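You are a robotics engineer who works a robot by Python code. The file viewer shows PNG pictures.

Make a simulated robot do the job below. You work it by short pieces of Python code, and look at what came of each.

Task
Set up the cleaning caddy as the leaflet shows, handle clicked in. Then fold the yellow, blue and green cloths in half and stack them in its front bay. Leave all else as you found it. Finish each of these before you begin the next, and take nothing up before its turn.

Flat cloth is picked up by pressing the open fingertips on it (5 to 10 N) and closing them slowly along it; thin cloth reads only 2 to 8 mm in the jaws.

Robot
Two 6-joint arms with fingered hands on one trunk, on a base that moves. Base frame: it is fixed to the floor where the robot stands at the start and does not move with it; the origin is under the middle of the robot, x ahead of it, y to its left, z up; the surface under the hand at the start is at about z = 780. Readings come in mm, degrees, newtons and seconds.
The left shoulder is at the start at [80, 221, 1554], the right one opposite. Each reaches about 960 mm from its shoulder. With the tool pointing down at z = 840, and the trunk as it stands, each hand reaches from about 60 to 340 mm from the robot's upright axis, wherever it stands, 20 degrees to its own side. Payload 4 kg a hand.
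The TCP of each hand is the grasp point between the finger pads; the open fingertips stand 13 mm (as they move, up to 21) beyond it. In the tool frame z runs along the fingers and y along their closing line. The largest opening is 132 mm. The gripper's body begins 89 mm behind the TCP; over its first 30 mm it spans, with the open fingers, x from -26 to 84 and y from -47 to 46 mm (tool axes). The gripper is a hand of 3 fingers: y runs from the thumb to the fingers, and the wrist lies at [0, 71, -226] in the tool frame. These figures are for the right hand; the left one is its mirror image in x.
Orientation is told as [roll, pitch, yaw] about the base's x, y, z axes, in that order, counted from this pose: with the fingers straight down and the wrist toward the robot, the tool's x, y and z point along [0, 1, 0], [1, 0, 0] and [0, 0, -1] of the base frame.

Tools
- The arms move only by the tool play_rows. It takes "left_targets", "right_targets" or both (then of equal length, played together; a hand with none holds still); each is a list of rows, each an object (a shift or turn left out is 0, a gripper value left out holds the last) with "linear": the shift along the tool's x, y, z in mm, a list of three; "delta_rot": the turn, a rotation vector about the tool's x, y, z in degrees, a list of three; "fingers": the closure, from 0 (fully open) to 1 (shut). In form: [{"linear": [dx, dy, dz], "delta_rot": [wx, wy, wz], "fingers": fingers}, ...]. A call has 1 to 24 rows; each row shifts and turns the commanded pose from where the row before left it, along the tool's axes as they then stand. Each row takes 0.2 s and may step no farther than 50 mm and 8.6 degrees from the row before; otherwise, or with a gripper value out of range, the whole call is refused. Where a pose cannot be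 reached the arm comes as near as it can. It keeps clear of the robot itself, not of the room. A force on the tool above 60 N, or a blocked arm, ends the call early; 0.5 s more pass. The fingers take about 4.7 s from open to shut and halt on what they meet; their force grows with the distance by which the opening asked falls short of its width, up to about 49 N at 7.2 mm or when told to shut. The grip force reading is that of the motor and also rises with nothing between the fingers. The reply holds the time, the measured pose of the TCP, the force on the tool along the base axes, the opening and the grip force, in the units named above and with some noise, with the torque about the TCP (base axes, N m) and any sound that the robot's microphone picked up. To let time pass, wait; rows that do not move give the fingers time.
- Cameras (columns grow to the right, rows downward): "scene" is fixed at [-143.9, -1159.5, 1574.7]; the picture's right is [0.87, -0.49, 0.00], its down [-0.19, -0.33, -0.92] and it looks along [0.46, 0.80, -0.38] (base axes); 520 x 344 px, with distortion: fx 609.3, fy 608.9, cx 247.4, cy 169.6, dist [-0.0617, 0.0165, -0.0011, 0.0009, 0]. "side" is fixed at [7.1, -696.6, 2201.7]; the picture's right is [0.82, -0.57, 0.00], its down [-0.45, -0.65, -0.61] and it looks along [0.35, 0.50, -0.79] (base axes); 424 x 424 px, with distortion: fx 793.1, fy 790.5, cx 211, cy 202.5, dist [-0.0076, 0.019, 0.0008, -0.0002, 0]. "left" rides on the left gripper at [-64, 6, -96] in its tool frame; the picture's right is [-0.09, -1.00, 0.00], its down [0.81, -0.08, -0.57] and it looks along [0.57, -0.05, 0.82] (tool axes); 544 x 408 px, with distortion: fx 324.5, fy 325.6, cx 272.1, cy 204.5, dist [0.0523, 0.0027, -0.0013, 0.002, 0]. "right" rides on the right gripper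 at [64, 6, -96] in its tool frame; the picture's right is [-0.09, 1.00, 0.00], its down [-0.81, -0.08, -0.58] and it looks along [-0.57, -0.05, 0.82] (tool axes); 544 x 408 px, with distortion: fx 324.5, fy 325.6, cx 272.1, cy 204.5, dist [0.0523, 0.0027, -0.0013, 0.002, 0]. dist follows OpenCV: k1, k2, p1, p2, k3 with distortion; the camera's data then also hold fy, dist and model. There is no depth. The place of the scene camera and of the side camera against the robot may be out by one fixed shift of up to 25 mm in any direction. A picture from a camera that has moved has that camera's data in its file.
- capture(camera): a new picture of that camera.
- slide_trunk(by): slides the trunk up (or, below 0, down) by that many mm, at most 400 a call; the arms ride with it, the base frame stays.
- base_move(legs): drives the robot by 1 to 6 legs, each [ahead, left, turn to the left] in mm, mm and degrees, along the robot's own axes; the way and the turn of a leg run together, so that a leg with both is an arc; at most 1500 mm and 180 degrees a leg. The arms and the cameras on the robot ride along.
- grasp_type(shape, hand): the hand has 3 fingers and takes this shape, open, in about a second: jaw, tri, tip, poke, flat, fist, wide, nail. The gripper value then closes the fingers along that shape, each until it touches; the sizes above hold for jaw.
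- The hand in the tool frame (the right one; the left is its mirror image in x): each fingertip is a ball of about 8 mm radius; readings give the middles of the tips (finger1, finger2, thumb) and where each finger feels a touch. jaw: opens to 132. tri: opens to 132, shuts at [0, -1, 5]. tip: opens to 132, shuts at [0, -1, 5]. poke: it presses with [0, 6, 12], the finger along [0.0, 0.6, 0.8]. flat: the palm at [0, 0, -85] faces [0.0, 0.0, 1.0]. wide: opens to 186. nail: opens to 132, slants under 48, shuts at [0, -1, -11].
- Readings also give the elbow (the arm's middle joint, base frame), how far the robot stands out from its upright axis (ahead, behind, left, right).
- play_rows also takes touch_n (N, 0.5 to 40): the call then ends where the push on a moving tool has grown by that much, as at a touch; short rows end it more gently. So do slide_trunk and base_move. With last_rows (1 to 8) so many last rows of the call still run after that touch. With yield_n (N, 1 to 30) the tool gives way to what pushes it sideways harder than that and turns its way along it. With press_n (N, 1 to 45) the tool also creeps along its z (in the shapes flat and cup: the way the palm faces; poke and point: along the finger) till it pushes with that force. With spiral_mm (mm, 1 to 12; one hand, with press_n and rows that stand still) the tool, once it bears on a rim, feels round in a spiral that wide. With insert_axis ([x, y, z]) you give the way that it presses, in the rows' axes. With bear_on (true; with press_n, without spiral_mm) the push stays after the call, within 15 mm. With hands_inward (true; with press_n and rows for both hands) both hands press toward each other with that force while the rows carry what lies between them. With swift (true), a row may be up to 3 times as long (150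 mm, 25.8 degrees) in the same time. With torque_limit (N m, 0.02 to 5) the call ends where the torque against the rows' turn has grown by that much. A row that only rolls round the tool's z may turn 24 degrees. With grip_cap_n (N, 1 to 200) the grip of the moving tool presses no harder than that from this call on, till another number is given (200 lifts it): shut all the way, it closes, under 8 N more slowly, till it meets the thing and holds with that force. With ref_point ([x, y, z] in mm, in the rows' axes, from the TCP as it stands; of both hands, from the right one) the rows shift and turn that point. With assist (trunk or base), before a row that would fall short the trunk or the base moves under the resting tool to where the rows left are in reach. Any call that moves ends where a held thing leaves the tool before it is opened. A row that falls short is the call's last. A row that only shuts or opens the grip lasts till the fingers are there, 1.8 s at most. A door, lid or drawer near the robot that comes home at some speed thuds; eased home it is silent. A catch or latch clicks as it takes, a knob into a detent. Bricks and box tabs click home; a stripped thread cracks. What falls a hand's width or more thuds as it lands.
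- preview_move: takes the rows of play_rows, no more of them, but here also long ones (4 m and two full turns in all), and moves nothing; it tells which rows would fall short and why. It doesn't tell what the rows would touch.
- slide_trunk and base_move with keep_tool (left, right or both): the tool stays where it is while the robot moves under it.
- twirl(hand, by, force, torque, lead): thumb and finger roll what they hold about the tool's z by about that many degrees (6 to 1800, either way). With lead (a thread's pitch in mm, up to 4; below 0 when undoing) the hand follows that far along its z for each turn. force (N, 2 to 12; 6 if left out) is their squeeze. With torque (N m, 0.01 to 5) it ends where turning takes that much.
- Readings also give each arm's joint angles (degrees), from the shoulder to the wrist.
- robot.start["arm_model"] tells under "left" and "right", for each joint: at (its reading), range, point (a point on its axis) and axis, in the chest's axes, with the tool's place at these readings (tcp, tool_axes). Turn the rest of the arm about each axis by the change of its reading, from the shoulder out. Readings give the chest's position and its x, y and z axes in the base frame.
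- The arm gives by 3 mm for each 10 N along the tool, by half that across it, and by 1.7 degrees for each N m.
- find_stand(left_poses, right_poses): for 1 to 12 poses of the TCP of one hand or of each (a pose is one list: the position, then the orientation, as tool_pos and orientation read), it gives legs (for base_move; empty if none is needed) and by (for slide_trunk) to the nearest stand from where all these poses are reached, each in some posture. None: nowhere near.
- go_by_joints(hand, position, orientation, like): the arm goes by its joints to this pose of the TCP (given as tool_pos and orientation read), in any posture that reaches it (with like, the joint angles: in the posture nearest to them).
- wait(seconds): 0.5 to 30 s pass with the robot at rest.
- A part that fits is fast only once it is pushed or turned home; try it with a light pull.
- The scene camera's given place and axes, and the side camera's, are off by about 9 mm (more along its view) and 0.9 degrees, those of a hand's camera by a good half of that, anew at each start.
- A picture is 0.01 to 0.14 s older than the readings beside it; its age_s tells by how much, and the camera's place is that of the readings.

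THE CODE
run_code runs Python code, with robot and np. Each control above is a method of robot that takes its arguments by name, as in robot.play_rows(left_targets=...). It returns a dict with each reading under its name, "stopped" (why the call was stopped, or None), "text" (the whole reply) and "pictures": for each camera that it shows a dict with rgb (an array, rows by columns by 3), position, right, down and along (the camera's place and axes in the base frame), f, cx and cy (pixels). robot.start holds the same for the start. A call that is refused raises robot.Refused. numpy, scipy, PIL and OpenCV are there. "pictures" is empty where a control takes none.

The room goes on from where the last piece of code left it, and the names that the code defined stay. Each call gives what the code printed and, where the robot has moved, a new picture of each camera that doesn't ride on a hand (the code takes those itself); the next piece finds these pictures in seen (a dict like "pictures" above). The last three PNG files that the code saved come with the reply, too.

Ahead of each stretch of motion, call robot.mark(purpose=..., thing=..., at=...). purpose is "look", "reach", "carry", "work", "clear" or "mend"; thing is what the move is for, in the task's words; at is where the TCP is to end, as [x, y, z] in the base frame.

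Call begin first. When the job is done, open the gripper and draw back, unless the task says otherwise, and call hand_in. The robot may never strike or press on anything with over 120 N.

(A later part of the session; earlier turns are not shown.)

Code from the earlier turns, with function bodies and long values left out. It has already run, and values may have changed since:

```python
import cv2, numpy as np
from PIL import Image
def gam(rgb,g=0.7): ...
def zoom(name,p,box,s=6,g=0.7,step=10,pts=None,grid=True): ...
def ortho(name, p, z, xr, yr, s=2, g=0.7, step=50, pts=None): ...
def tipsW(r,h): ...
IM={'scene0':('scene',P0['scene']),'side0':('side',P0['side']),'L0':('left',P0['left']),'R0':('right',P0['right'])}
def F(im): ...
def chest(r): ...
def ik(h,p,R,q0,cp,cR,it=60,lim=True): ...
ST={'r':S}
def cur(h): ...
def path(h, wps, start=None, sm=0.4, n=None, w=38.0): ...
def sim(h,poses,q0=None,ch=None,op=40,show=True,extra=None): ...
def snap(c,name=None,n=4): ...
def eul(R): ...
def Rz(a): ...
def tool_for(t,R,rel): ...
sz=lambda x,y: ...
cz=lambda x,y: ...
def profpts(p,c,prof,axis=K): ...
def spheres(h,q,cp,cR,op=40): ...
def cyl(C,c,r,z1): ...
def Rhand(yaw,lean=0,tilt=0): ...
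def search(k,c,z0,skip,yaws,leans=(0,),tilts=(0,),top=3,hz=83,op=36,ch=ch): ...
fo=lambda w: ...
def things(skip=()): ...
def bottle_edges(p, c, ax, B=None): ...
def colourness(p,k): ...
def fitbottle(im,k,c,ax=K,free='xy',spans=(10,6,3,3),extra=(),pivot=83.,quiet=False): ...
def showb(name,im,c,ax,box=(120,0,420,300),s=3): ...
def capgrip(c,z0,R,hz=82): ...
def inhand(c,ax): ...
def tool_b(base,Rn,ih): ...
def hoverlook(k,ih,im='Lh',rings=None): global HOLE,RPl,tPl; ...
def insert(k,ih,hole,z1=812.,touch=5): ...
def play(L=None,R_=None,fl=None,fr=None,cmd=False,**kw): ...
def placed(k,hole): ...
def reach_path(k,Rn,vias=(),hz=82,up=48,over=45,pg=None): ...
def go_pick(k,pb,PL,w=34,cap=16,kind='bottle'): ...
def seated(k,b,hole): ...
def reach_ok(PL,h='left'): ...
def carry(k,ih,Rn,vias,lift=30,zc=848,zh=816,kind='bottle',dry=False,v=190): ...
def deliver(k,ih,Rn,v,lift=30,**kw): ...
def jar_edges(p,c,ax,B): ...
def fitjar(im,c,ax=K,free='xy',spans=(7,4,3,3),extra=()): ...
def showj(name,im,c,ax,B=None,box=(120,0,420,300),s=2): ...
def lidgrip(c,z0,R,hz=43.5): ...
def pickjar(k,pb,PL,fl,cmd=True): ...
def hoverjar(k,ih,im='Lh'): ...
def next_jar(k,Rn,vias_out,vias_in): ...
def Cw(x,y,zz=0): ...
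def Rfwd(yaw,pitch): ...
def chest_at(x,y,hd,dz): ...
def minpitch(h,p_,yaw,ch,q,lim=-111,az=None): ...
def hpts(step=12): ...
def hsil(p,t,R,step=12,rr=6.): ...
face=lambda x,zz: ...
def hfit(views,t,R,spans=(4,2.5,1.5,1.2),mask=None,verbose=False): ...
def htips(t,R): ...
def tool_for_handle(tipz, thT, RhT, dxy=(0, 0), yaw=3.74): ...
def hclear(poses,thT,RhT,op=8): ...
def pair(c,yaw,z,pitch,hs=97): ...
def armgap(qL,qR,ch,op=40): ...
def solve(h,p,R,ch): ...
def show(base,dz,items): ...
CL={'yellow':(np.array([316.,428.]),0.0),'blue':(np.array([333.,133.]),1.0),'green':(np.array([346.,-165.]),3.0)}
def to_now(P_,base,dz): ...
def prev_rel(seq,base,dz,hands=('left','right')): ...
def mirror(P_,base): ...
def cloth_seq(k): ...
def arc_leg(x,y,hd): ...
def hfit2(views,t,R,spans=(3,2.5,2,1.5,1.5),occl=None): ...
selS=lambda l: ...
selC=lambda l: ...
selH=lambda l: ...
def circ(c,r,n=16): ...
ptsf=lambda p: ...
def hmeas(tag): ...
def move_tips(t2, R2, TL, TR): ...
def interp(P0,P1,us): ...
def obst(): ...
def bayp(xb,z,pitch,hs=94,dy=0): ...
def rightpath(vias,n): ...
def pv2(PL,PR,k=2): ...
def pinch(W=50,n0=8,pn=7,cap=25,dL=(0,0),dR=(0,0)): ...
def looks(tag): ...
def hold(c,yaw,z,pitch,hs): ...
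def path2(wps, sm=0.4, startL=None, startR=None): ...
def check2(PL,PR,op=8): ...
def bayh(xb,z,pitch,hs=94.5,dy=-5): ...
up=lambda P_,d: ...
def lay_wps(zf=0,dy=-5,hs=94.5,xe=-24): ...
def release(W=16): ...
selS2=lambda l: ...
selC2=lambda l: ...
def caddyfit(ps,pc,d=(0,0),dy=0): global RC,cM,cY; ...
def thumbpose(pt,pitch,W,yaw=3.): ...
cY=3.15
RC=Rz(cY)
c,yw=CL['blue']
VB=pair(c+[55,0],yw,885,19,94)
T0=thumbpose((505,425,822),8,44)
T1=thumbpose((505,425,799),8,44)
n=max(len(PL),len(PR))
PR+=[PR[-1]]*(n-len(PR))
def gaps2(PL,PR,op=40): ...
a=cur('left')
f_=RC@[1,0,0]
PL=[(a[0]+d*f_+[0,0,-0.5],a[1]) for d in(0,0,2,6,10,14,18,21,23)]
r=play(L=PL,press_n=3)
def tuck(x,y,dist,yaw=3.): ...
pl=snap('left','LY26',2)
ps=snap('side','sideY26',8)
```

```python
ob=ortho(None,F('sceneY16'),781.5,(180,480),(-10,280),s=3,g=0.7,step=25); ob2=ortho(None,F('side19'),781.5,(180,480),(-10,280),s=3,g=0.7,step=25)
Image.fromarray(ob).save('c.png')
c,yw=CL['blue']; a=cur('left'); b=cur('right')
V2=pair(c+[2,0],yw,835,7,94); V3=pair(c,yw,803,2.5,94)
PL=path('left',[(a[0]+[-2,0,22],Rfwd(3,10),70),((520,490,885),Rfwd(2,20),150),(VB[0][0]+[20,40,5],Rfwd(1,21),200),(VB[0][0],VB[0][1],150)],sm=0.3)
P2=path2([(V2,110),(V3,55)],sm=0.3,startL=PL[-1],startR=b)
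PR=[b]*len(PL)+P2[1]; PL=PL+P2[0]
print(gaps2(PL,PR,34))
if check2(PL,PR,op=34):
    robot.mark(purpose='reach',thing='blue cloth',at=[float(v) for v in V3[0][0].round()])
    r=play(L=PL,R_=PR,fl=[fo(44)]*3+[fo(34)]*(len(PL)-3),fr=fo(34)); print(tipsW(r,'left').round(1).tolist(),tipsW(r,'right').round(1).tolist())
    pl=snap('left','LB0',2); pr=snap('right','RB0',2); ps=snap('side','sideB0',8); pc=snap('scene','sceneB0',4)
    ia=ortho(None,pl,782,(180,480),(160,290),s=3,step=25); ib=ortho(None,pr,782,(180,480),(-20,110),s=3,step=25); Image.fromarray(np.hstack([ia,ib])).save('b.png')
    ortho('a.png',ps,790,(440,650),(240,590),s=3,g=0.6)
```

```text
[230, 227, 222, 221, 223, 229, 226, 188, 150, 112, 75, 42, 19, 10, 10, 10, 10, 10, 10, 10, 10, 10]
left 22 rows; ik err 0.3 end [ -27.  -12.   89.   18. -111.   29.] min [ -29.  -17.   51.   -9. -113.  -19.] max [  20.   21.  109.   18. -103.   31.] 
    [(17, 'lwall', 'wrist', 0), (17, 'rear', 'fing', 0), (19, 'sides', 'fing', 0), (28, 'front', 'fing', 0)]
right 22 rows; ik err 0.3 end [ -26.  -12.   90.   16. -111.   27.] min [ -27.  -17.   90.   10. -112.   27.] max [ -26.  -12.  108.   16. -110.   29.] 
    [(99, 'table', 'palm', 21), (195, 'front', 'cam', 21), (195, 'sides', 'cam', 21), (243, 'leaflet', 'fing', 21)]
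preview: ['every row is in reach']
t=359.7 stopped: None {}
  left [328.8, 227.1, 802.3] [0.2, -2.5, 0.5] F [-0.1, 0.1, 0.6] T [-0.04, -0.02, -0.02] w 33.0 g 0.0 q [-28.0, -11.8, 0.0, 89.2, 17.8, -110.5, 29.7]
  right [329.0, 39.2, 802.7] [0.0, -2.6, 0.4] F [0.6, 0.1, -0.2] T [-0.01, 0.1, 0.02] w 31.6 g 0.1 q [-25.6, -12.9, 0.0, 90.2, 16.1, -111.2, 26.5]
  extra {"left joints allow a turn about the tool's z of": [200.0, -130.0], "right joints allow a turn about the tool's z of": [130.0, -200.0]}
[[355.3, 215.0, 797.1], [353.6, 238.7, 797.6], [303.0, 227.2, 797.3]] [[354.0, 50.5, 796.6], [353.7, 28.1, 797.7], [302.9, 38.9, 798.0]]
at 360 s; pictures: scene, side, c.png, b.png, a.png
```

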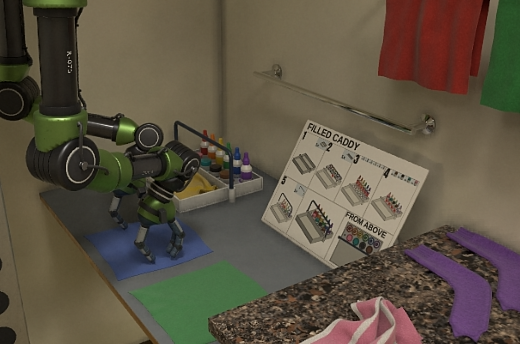

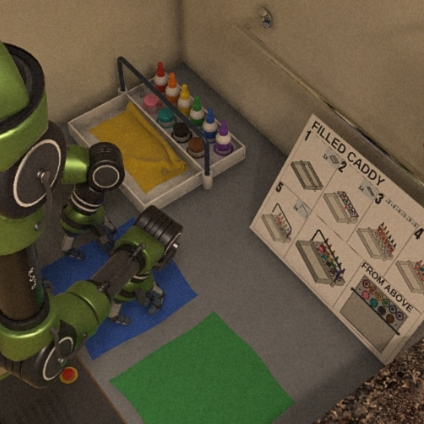

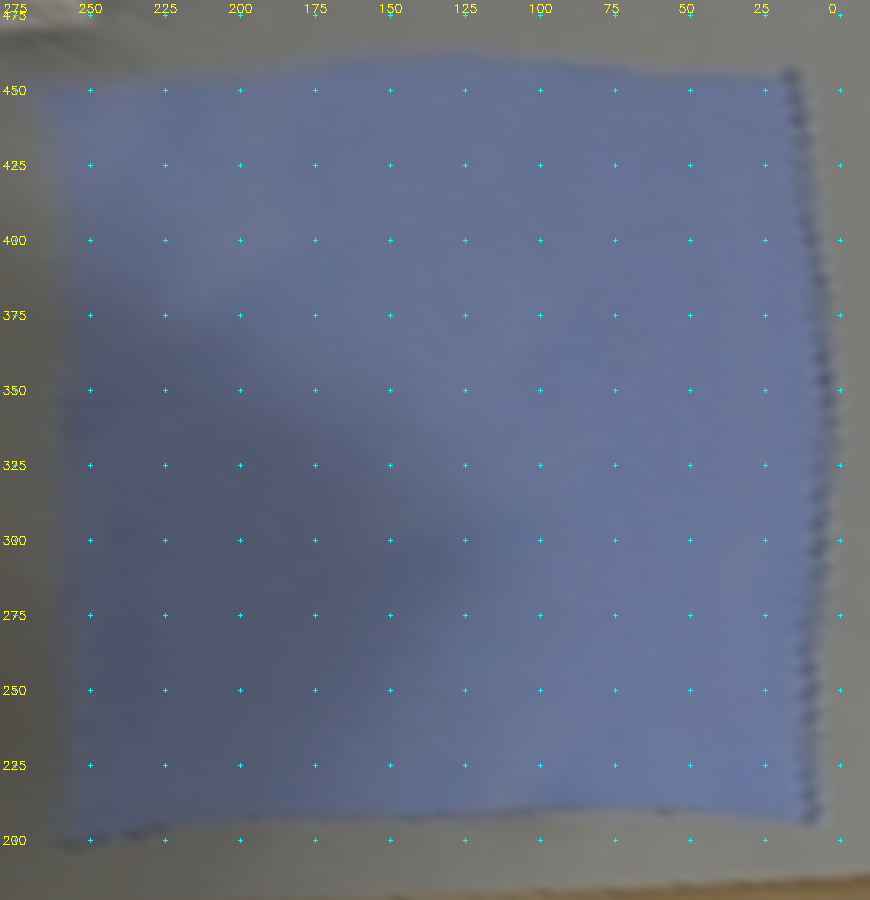

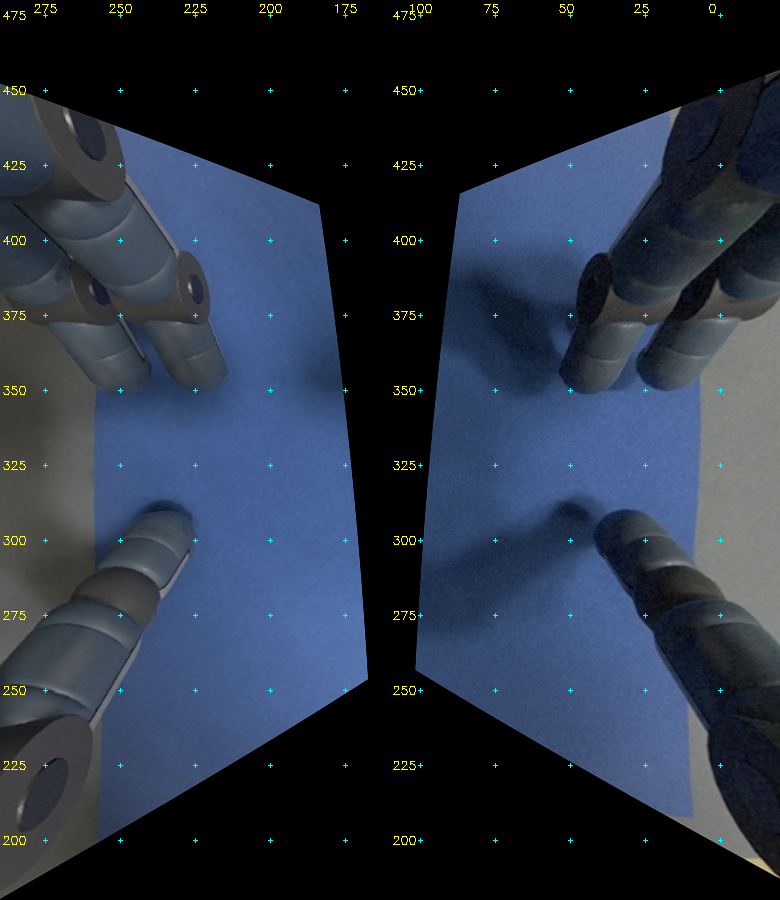

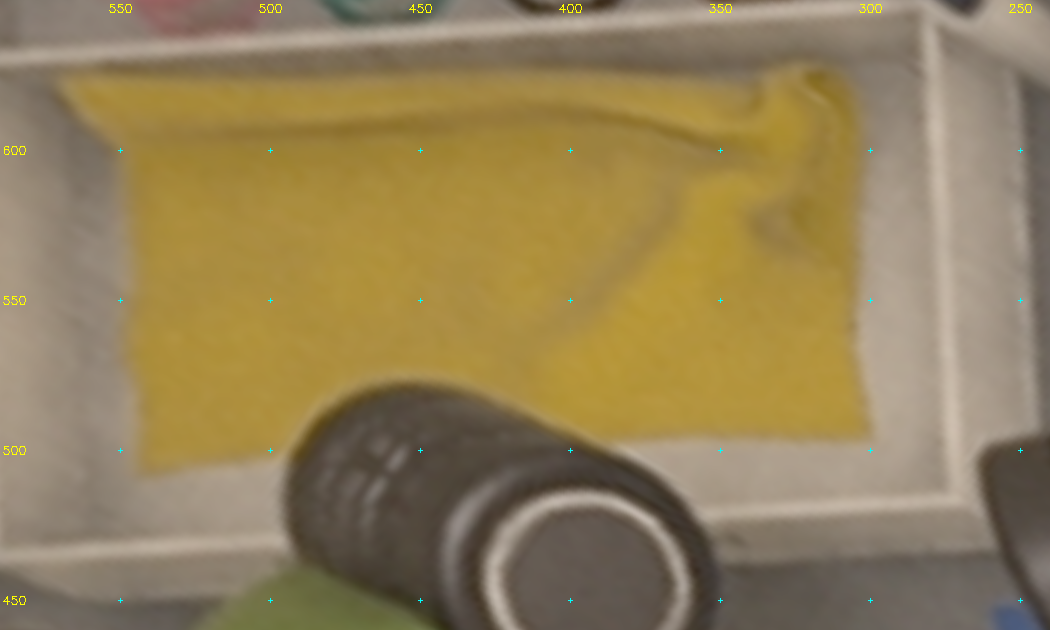

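```python
looks('b0')
```

```text
at 360 s; pictures: a.png, b.png, c.png
```

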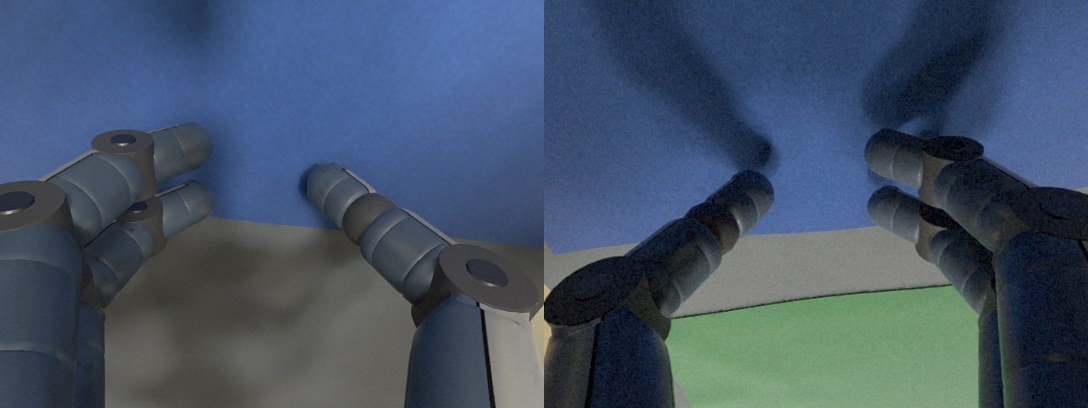

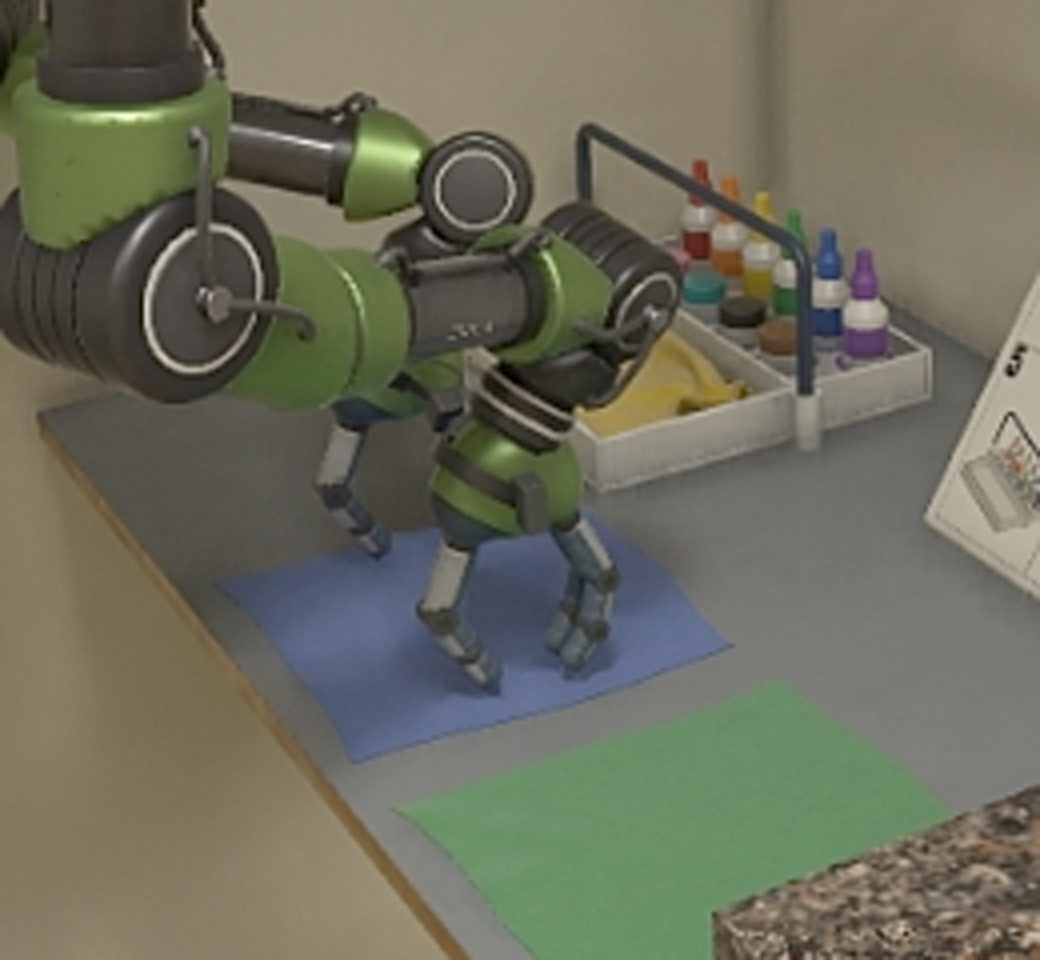

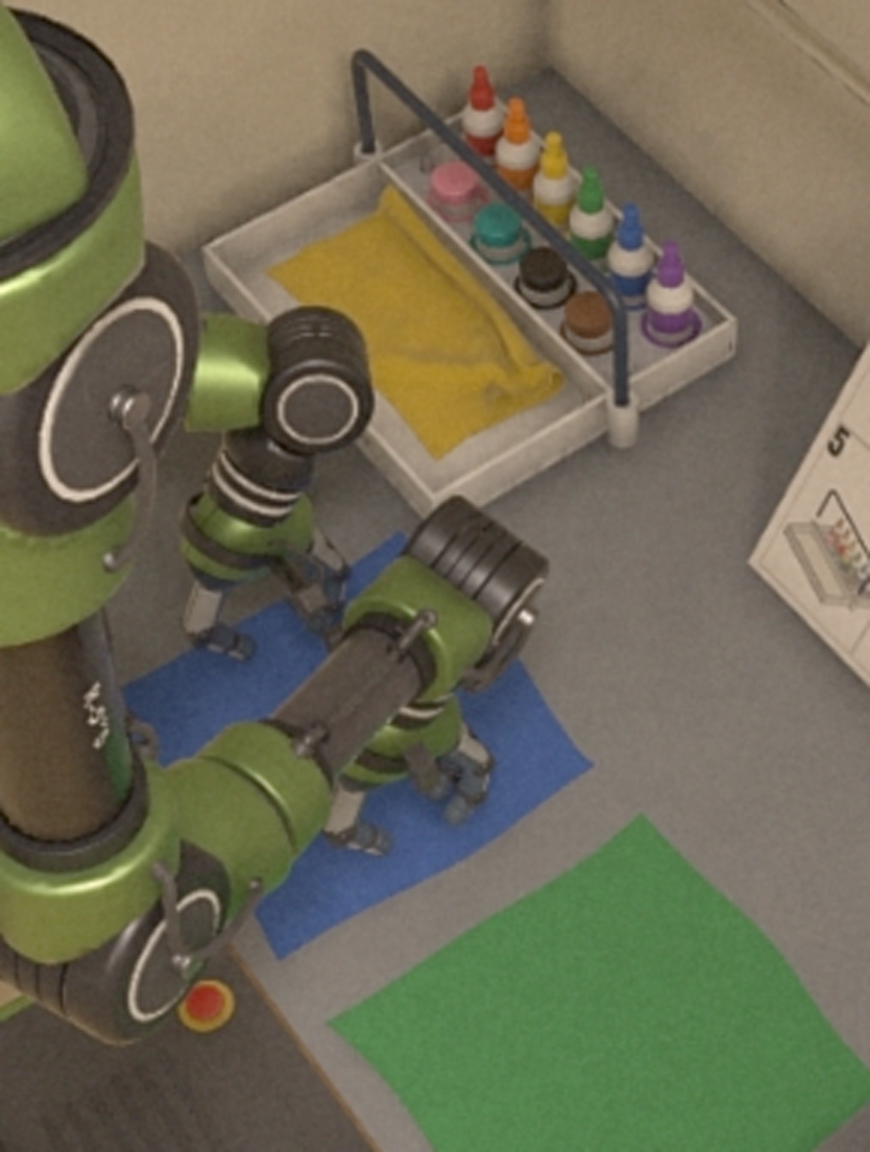

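```python
robot.mark(purpose='reach',thing='blue cloth',at=[329,227,794])
a=cur('left'); b=cur('right')
PL=[(a[0]+[0,0,-4],a[1])]*6; PR=[(b[0]+[1.5,0,-4],b[1])]*6
r=play(L=PL,R_=PR,press_n=7.5,grip_cap_n=25)
print(tipsW(r,'left').round(1),tipsW(r,'right').round(1)); print(r['text'][:1500])
```

```text
t=361.3 stopped: None {}
  left [329.1, 227.1, 795.8] [0.2, -2.1, 0.4] F [-0.4, 0.8, 7.8] T [0.03, 0.19, -0.03] w 33.4 g 0.0 q [-27.8, -11.2, 0.0, 87.3, 17.8, -109.7, 29.1]
  right [330.7, 40.1, 795.7] [0.0, -2.2, 0.5] F [0.1, -0.1, 7.4] T [-0.06, 0.29, 0.03] w 33.8 g 0.1 q [-25.4, -11.9, 0.0, 88.0, 16.1, -110.4, 26.0]
  extra {'left_mean force': [-0.49, 0.13, 6.48], 'right_mean force': [-0.49, 0.02, 6.67], "left joints allow a turn about the tool's z of": [200.0, -130.0], "right joints allow a turn about the tool's z of": [130.0, -200.0]}
[[355.5 214.9 790.4]
 [353.9 238.7 790.9]
 [304.3 227.1 790.6]] [[355.7  51.4 789.5]
 [355.4  29.  790.5]
 [304.6  39.8 791.2]]
clock: 361.3
left_tool_pos: [329.1, 227.1, 795.8]
left_orientation: [0.2, -2.1, 0.4]
left_force: [-0.4, 0.8, 7.8]
left_mean force: [-0.49, 0.13, 6.48]
left_ft_torque: [0.03, 0.19, -0.03]
left_gripper_width: 33.4
left_finger_force: 0.0
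left_shape: jaw
left_fingertips: [[-12.4, 26.1, 6.3], [11.4, 24.7, 5.8], [0.2, -25.0, 4.3]]
left_joint angles: [-27.8, -11.2, 0.0, 87.3, 17.8, -109.7, 29.1]
left_elbow: [105.0, 377.0, 1143.0]
right_tool_pos: [330.7, 40.1, 795.7]
right_orientation: [0.0, -2.2, 0.5]
right_force: [0.1, -0.1, 7.4]
right_mean force: [-0.49, 0.02, 6.67]
right_ft_torque: [-0.06, 0.29, 0.03]
right_gripper_width: 33.8
right_finger_force: 0.1
right_shape: jaw
right_fingertips: [[11.1, 24.8, 7.2], [-11.3, 24.4, 6.1], [-0.1, -26.3, 3.5]]
right_joint angles: [-25.4, -11.9, 0.0, 88.0, 16.1, -110.4, 26.0]
right_elbow: [101.0, -99.0, 1143.0]
left joints allow a turn about the tool's z of: [200.0, -130.0]
right joints allow a turn about the tool's z of: [130.0, -200.0]
trunk travel left (down, up): [-770.0, 70.0]
robot x, y, heading: [54.6, 144.0, 0.2]
stands out: [400.0, 290.0, 320.0, 320.0]
chest position: [57.2, 139.6, 1517.8]
chest axes: [[1.0, 0.0023, -0.0002], [-0.0023, 1.0, -0.0001], [0.0002, 0.0001, 1.0]]
at 361 s; pictures: scene, side
```

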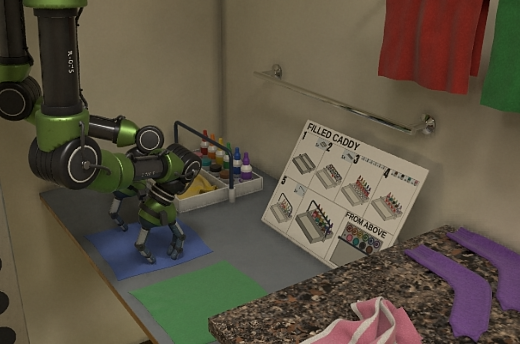

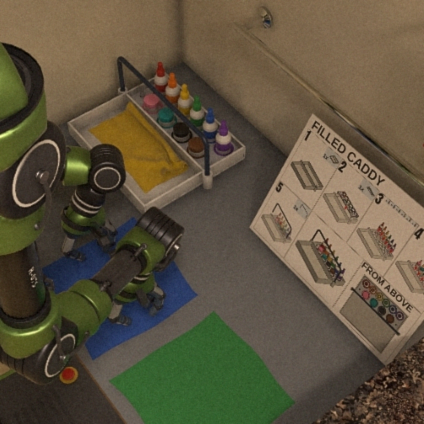

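```python
a=cur('left'); b=cur('right')
r=play(L=[a]*3,R_=[b]*3,fl=1.0,fr=1.0,press_n=7,grip_cap_n=25)
print(r['left_fingertips'],r['right_fingertips'])
print(tipsW(r,'left').round(1),tipsW(r,'right').round(1))
looks('b1')
```

```text
t=363.6 stopped: stopped in row 1 (left hand): the held thing left the tool; the commanded pose is now the measured one {}
  left [329.6, 227.1, 794.9] [0.2, -2.4, 0.5] F [-0.8, 0.4, 5.3] T [0.07, 0.1, -0.03] w 0.0 g 0.0 q [-27.9, -11.3, 0.0, 87.4, 17.7, -109.4, 29.2]
  right [330.5, 39.6, 795.1] [0.0, -2.1, 0.4] F [0.6, -0.3, -0.7] T [0.04, 0.11, 0.01] w 3.9 g 23.1 q [-25.3, -12.0, 0.0, 88.0, 16.1, -110.4, 26.0]
  extra {"left joints allow a turn about the tool's z of": [200.0, -130.0], "right joints allow a turn about the tool's z of": [130.0, -200.0], 'stopped in row 1 (left hand)': 'the held thing left the tool; the commanded pose is now the measured one'}
[[-11.7, 0.5, 5.1], [12.6, -0.6, 4.4], [-0.2, -14.0, 2.8]] [[11.9, -7.5, 1.4], [-11.4, -7.8, 0.5], [-0.8, -12.4, 0.5]]
[[330.4 215.4 789.8]
 [329.1 239.7 790.5]
 [315.7 226.8 791.5]] [[323.   51.4 793.4]
 [322.8  28.1 794.3]
 [318.1  38.7 794.1]]
at 364 s; pictures: scene, side, a.png, b.png, c.png
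```

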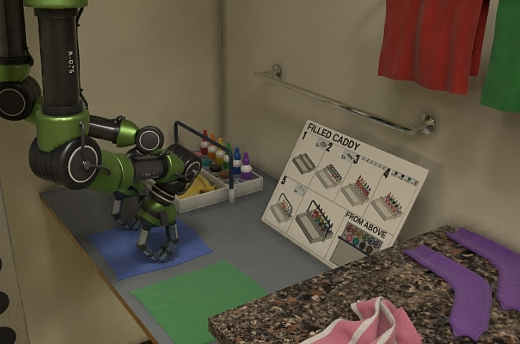

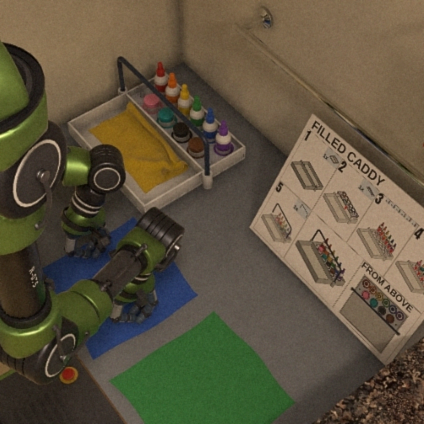

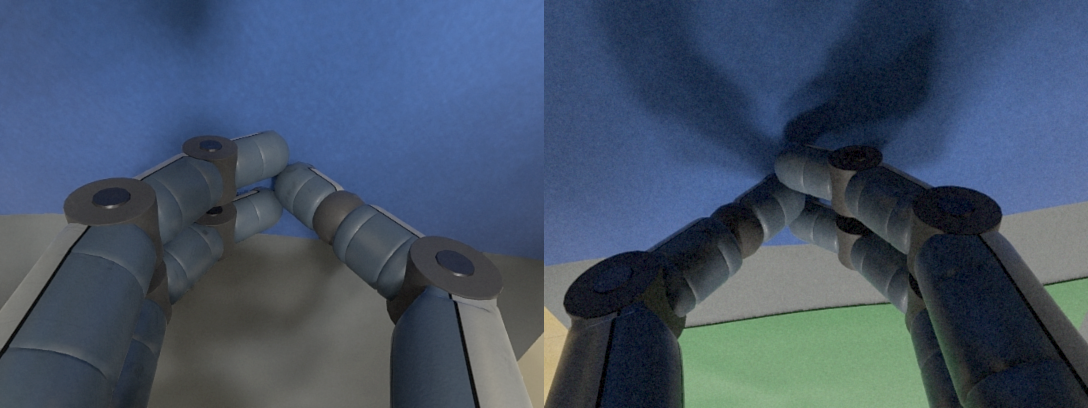

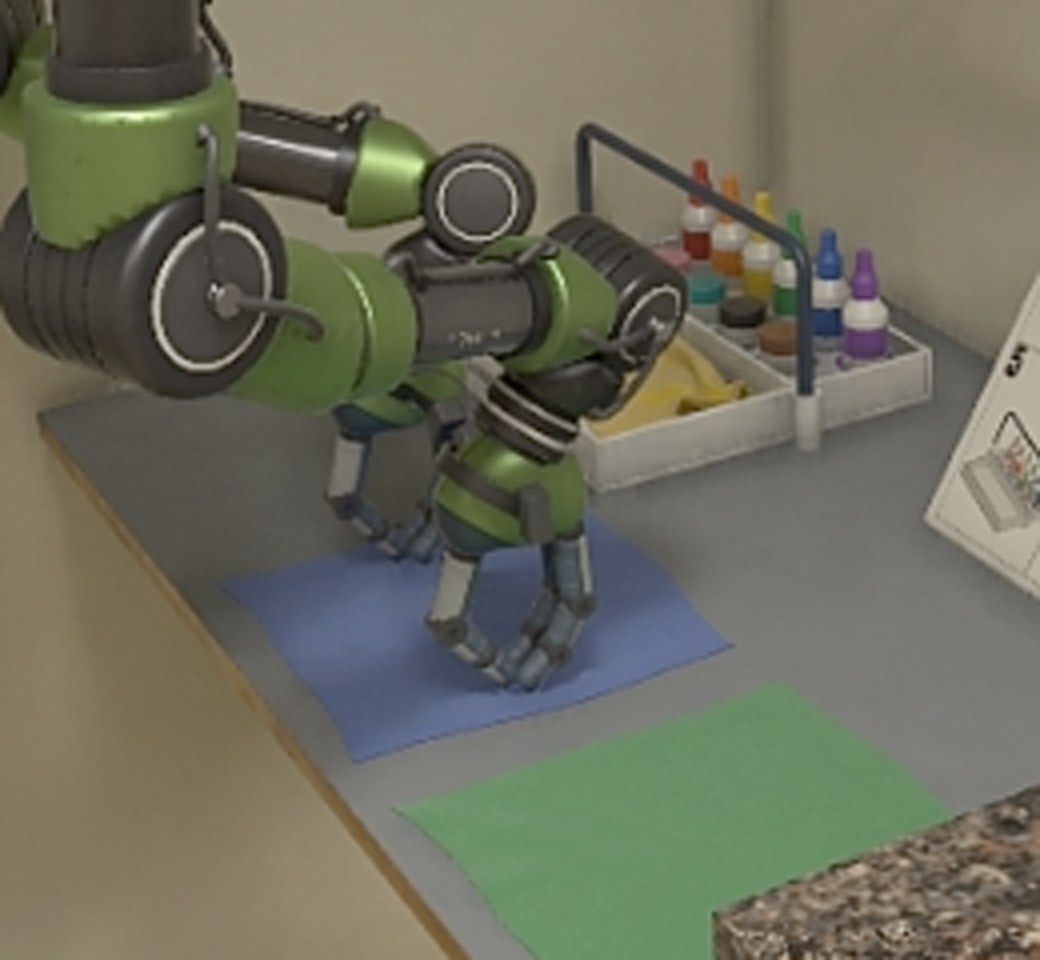

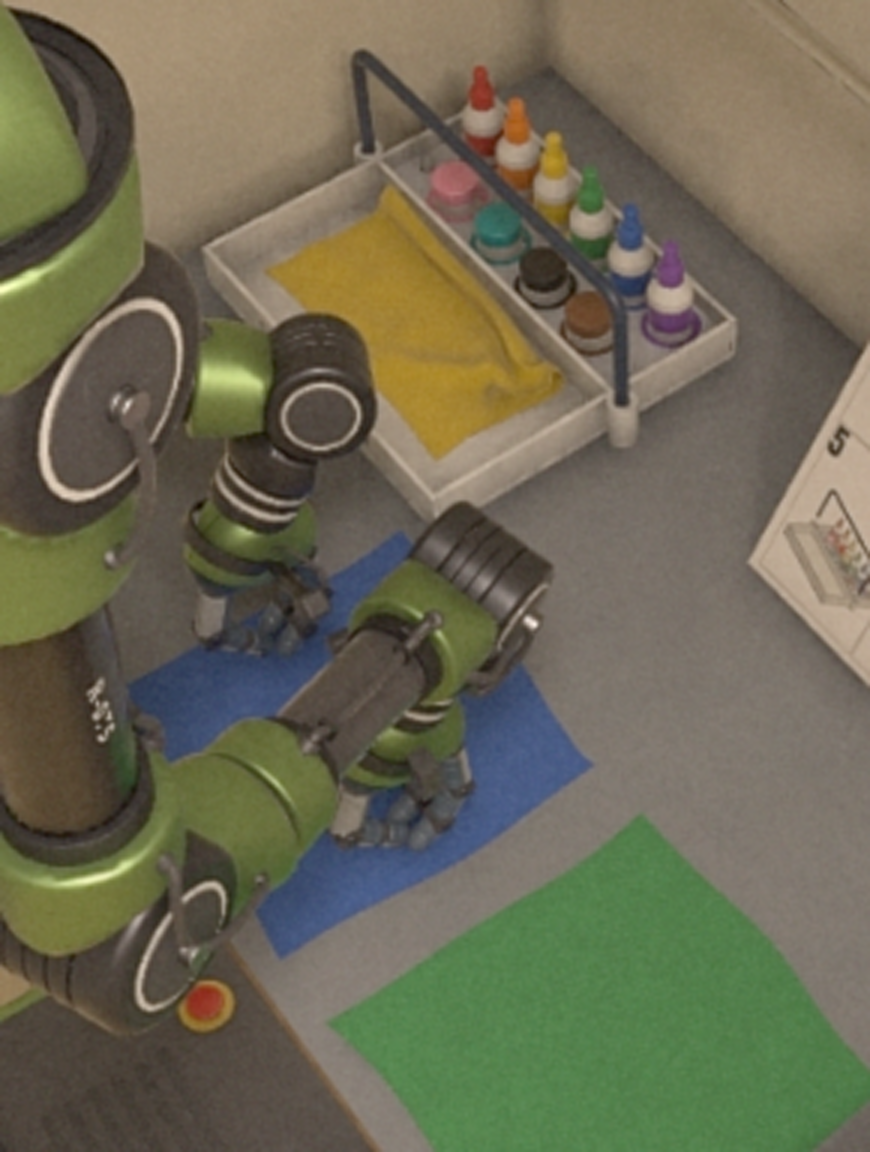

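```python
pl=snap('left','Lb2',4); pr=snap('right','Rb2',4); ps=snap('side','sideb2',4); pc=snap('scene','sceneb2',4)
zoom('a.png',pl,(170,90,400,260),s=4,grid=False,g=0.6)
zoom('b.png',pr,(150,80,380,260),s=4,grid=False,g=0.5)
i0=ortho(None,F('sideb0'),782,(170,500),(-30,300),s=2); i1=ortho(None,ps,782,(170,500),(-30,300),s=2)
Image.fromarray(np.hstack([i0,i1])).save('c.png')
r=robot.capture(camera='left'); print(r['text'][:900])
```

```text
taken
at 364 s; pictures: a.png, b.png, c.png
```

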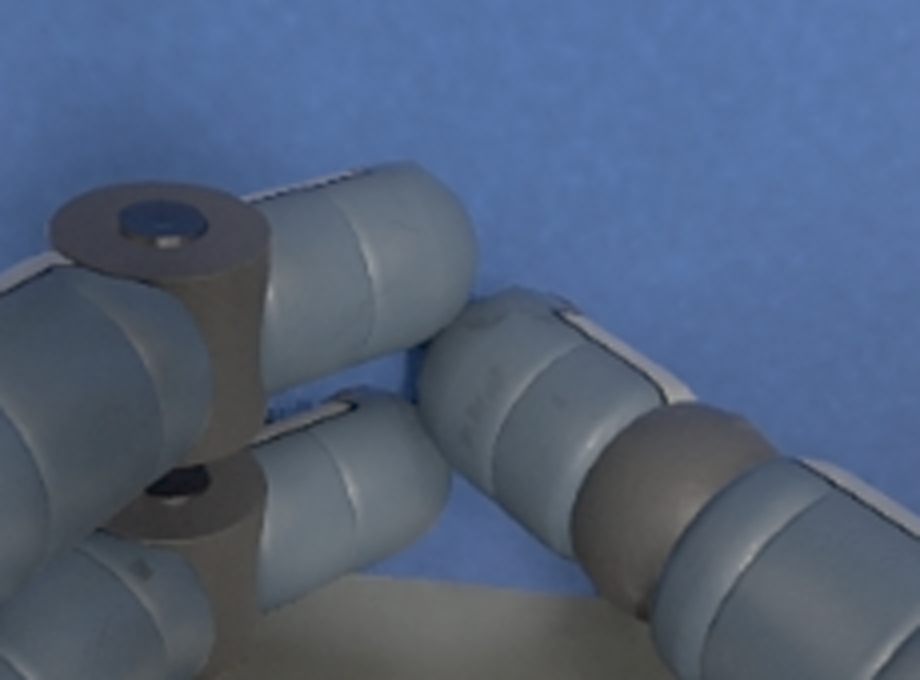

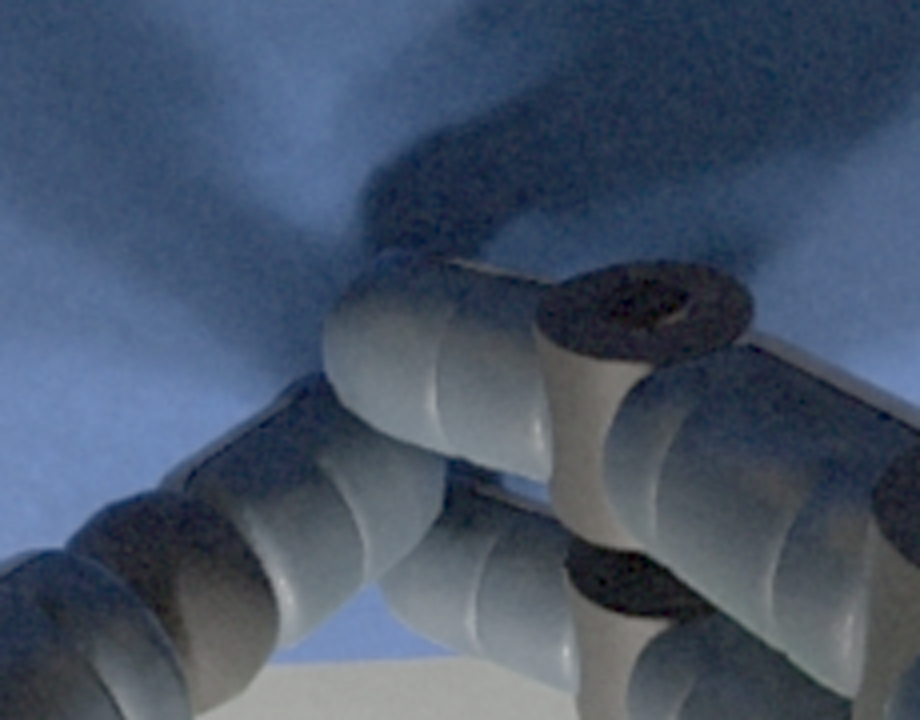

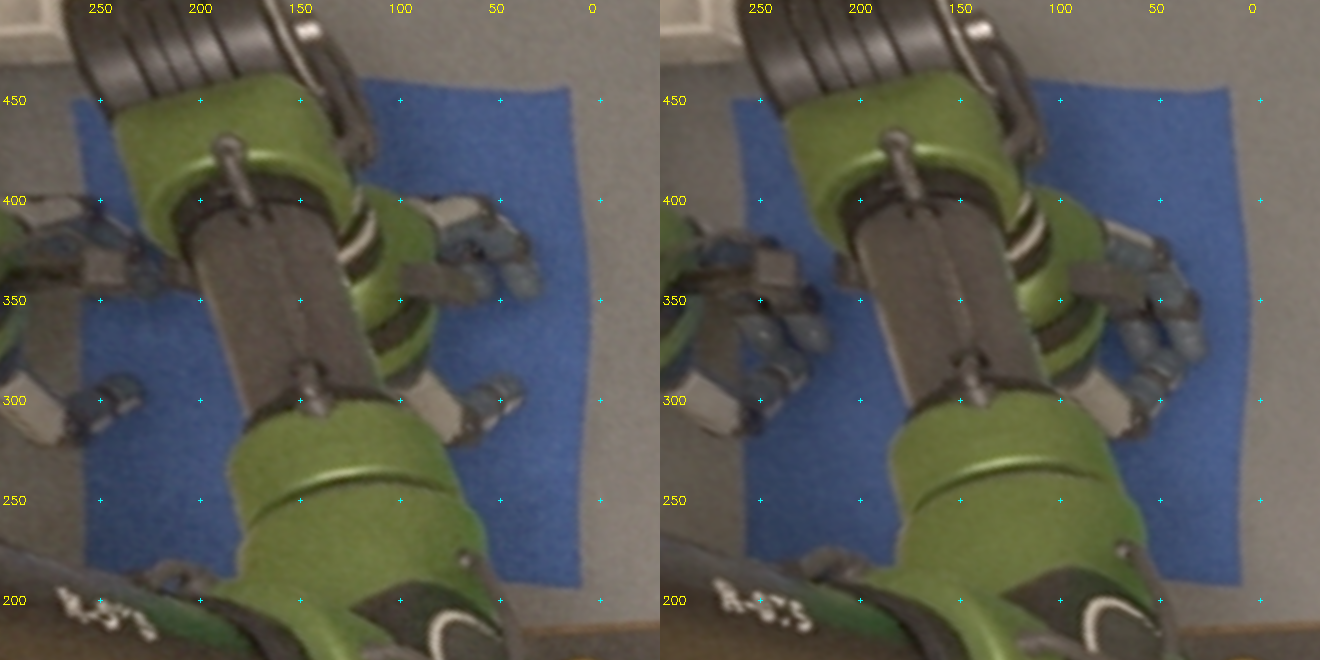

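```python
ks=list(IM.keys()); print(ks[-150:])
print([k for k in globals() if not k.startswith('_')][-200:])
```

```text
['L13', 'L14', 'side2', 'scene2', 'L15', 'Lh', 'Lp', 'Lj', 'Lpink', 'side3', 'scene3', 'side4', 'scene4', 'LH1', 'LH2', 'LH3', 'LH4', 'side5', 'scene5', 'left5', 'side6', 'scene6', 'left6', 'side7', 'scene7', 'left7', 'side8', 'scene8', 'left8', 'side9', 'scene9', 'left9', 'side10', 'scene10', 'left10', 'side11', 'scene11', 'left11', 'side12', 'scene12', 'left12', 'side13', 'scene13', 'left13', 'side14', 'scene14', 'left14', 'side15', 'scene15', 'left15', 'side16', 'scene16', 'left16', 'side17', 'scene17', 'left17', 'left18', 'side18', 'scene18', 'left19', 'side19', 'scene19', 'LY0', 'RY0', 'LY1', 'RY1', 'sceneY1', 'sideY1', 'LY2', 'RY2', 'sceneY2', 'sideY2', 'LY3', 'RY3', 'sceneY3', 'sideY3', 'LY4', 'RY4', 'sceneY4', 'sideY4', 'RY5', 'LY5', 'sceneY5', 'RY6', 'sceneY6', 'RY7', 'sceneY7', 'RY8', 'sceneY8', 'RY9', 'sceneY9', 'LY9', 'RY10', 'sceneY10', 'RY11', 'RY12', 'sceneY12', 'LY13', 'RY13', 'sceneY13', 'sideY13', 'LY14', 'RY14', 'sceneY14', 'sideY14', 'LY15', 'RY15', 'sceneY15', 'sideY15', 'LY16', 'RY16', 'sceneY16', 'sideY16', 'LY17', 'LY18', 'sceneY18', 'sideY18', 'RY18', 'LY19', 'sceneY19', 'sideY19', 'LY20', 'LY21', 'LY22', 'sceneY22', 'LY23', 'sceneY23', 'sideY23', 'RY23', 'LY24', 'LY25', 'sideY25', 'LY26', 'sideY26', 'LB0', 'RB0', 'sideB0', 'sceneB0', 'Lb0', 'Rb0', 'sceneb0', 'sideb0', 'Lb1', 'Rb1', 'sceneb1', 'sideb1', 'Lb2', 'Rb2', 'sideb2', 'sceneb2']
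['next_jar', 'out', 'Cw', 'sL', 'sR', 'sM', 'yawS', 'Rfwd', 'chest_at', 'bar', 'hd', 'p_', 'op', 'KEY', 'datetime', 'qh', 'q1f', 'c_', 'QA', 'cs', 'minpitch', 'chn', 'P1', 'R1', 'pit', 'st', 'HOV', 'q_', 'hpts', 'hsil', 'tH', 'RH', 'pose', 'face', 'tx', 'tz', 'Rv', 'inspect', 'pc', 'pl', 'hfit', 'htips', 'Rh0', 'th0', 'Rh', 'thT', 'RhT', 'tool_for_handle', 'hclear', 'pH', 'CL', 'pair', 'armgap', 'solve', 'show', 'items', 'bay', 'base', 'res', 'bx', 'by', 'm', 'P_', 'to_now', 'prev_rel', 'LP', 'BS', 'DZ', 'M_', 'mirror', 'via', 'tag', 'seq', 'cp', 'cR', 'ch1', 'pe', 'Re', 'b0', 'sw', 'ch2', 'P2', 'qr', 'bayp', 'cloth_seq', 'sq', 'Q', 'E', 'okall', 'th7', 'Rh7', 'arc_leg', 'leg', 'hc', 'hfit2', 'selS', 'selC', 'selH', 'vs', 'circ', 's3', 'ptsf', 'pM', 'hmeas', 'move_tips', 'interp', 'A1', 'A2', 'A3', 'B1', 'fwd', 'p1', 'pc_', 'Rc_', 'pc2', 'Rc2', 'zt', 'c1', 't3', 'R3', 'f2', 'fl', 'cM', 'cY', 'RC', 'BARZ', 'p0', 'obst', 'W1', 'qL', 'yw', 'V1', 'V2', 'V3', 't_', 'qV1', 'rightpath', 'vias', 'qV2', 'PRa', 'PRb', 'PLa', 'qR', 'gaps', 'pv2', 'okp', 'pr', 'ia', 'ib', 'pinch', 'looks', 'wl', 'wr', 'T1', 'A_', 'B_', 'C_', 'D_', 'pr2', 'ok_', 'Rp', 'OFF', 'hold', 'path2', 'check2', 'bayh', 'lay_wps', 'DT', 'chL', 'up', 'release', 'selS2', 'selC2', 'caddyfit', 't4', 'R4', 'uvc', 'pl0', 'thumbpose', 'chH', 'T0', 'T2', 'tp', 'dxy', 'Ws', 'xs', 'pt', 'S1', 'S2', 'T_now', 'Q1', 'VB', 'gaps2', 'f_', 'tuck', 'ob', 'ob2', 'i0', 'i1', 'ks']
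at 364 s; pictures: none, as the robot has not moved
```

```python
def crop(n,box,s=2):
    p=F(n); im=gam(p['rgb'],0.55)[box[1]:box[3],box[0]:box[2]]; im=cv2.resize(im,None,fx=s,fy=s,interpolation=cv2.INTER_CUBIC).copy()
    cv2.putText(im,n+' z%.0f'%p['position'][2],(4,14),0,0.5,(255,0,0),1); return im
Ls=['LY0','LY1','LY2','LY3','LY4','LY5']; Rs=['RY0','RY1','RY2','RY3','RY4','RY5','RY6','RY7','RY8','RY9','RY10','RY11']
bl=(150,60,400,280)
Image.fromarray(np.vstack([np.hstack([crop(n,bl) for n in Ls[:3]]),np.hstack([crop(n,bl) for n in Ls[3:]])])).save('a.png')
br=(140,60,390,280)
Image.fromarray(np.vstack([np.hstack([crop(n,br) for n in Rs[:3]]),np.hstack([crop(n,br) for n in Rs[3:6]])])).save('b.png')
Image.fromarray(np.vstack([np.hstack([crop(n,br) for n in Rs[6:9]]),np.hstack([crop(n,br) for n in Rs[9:12]])])).save('c.png')
```

```text
at 364 s; pictures: a.png, b.png, c.png
```

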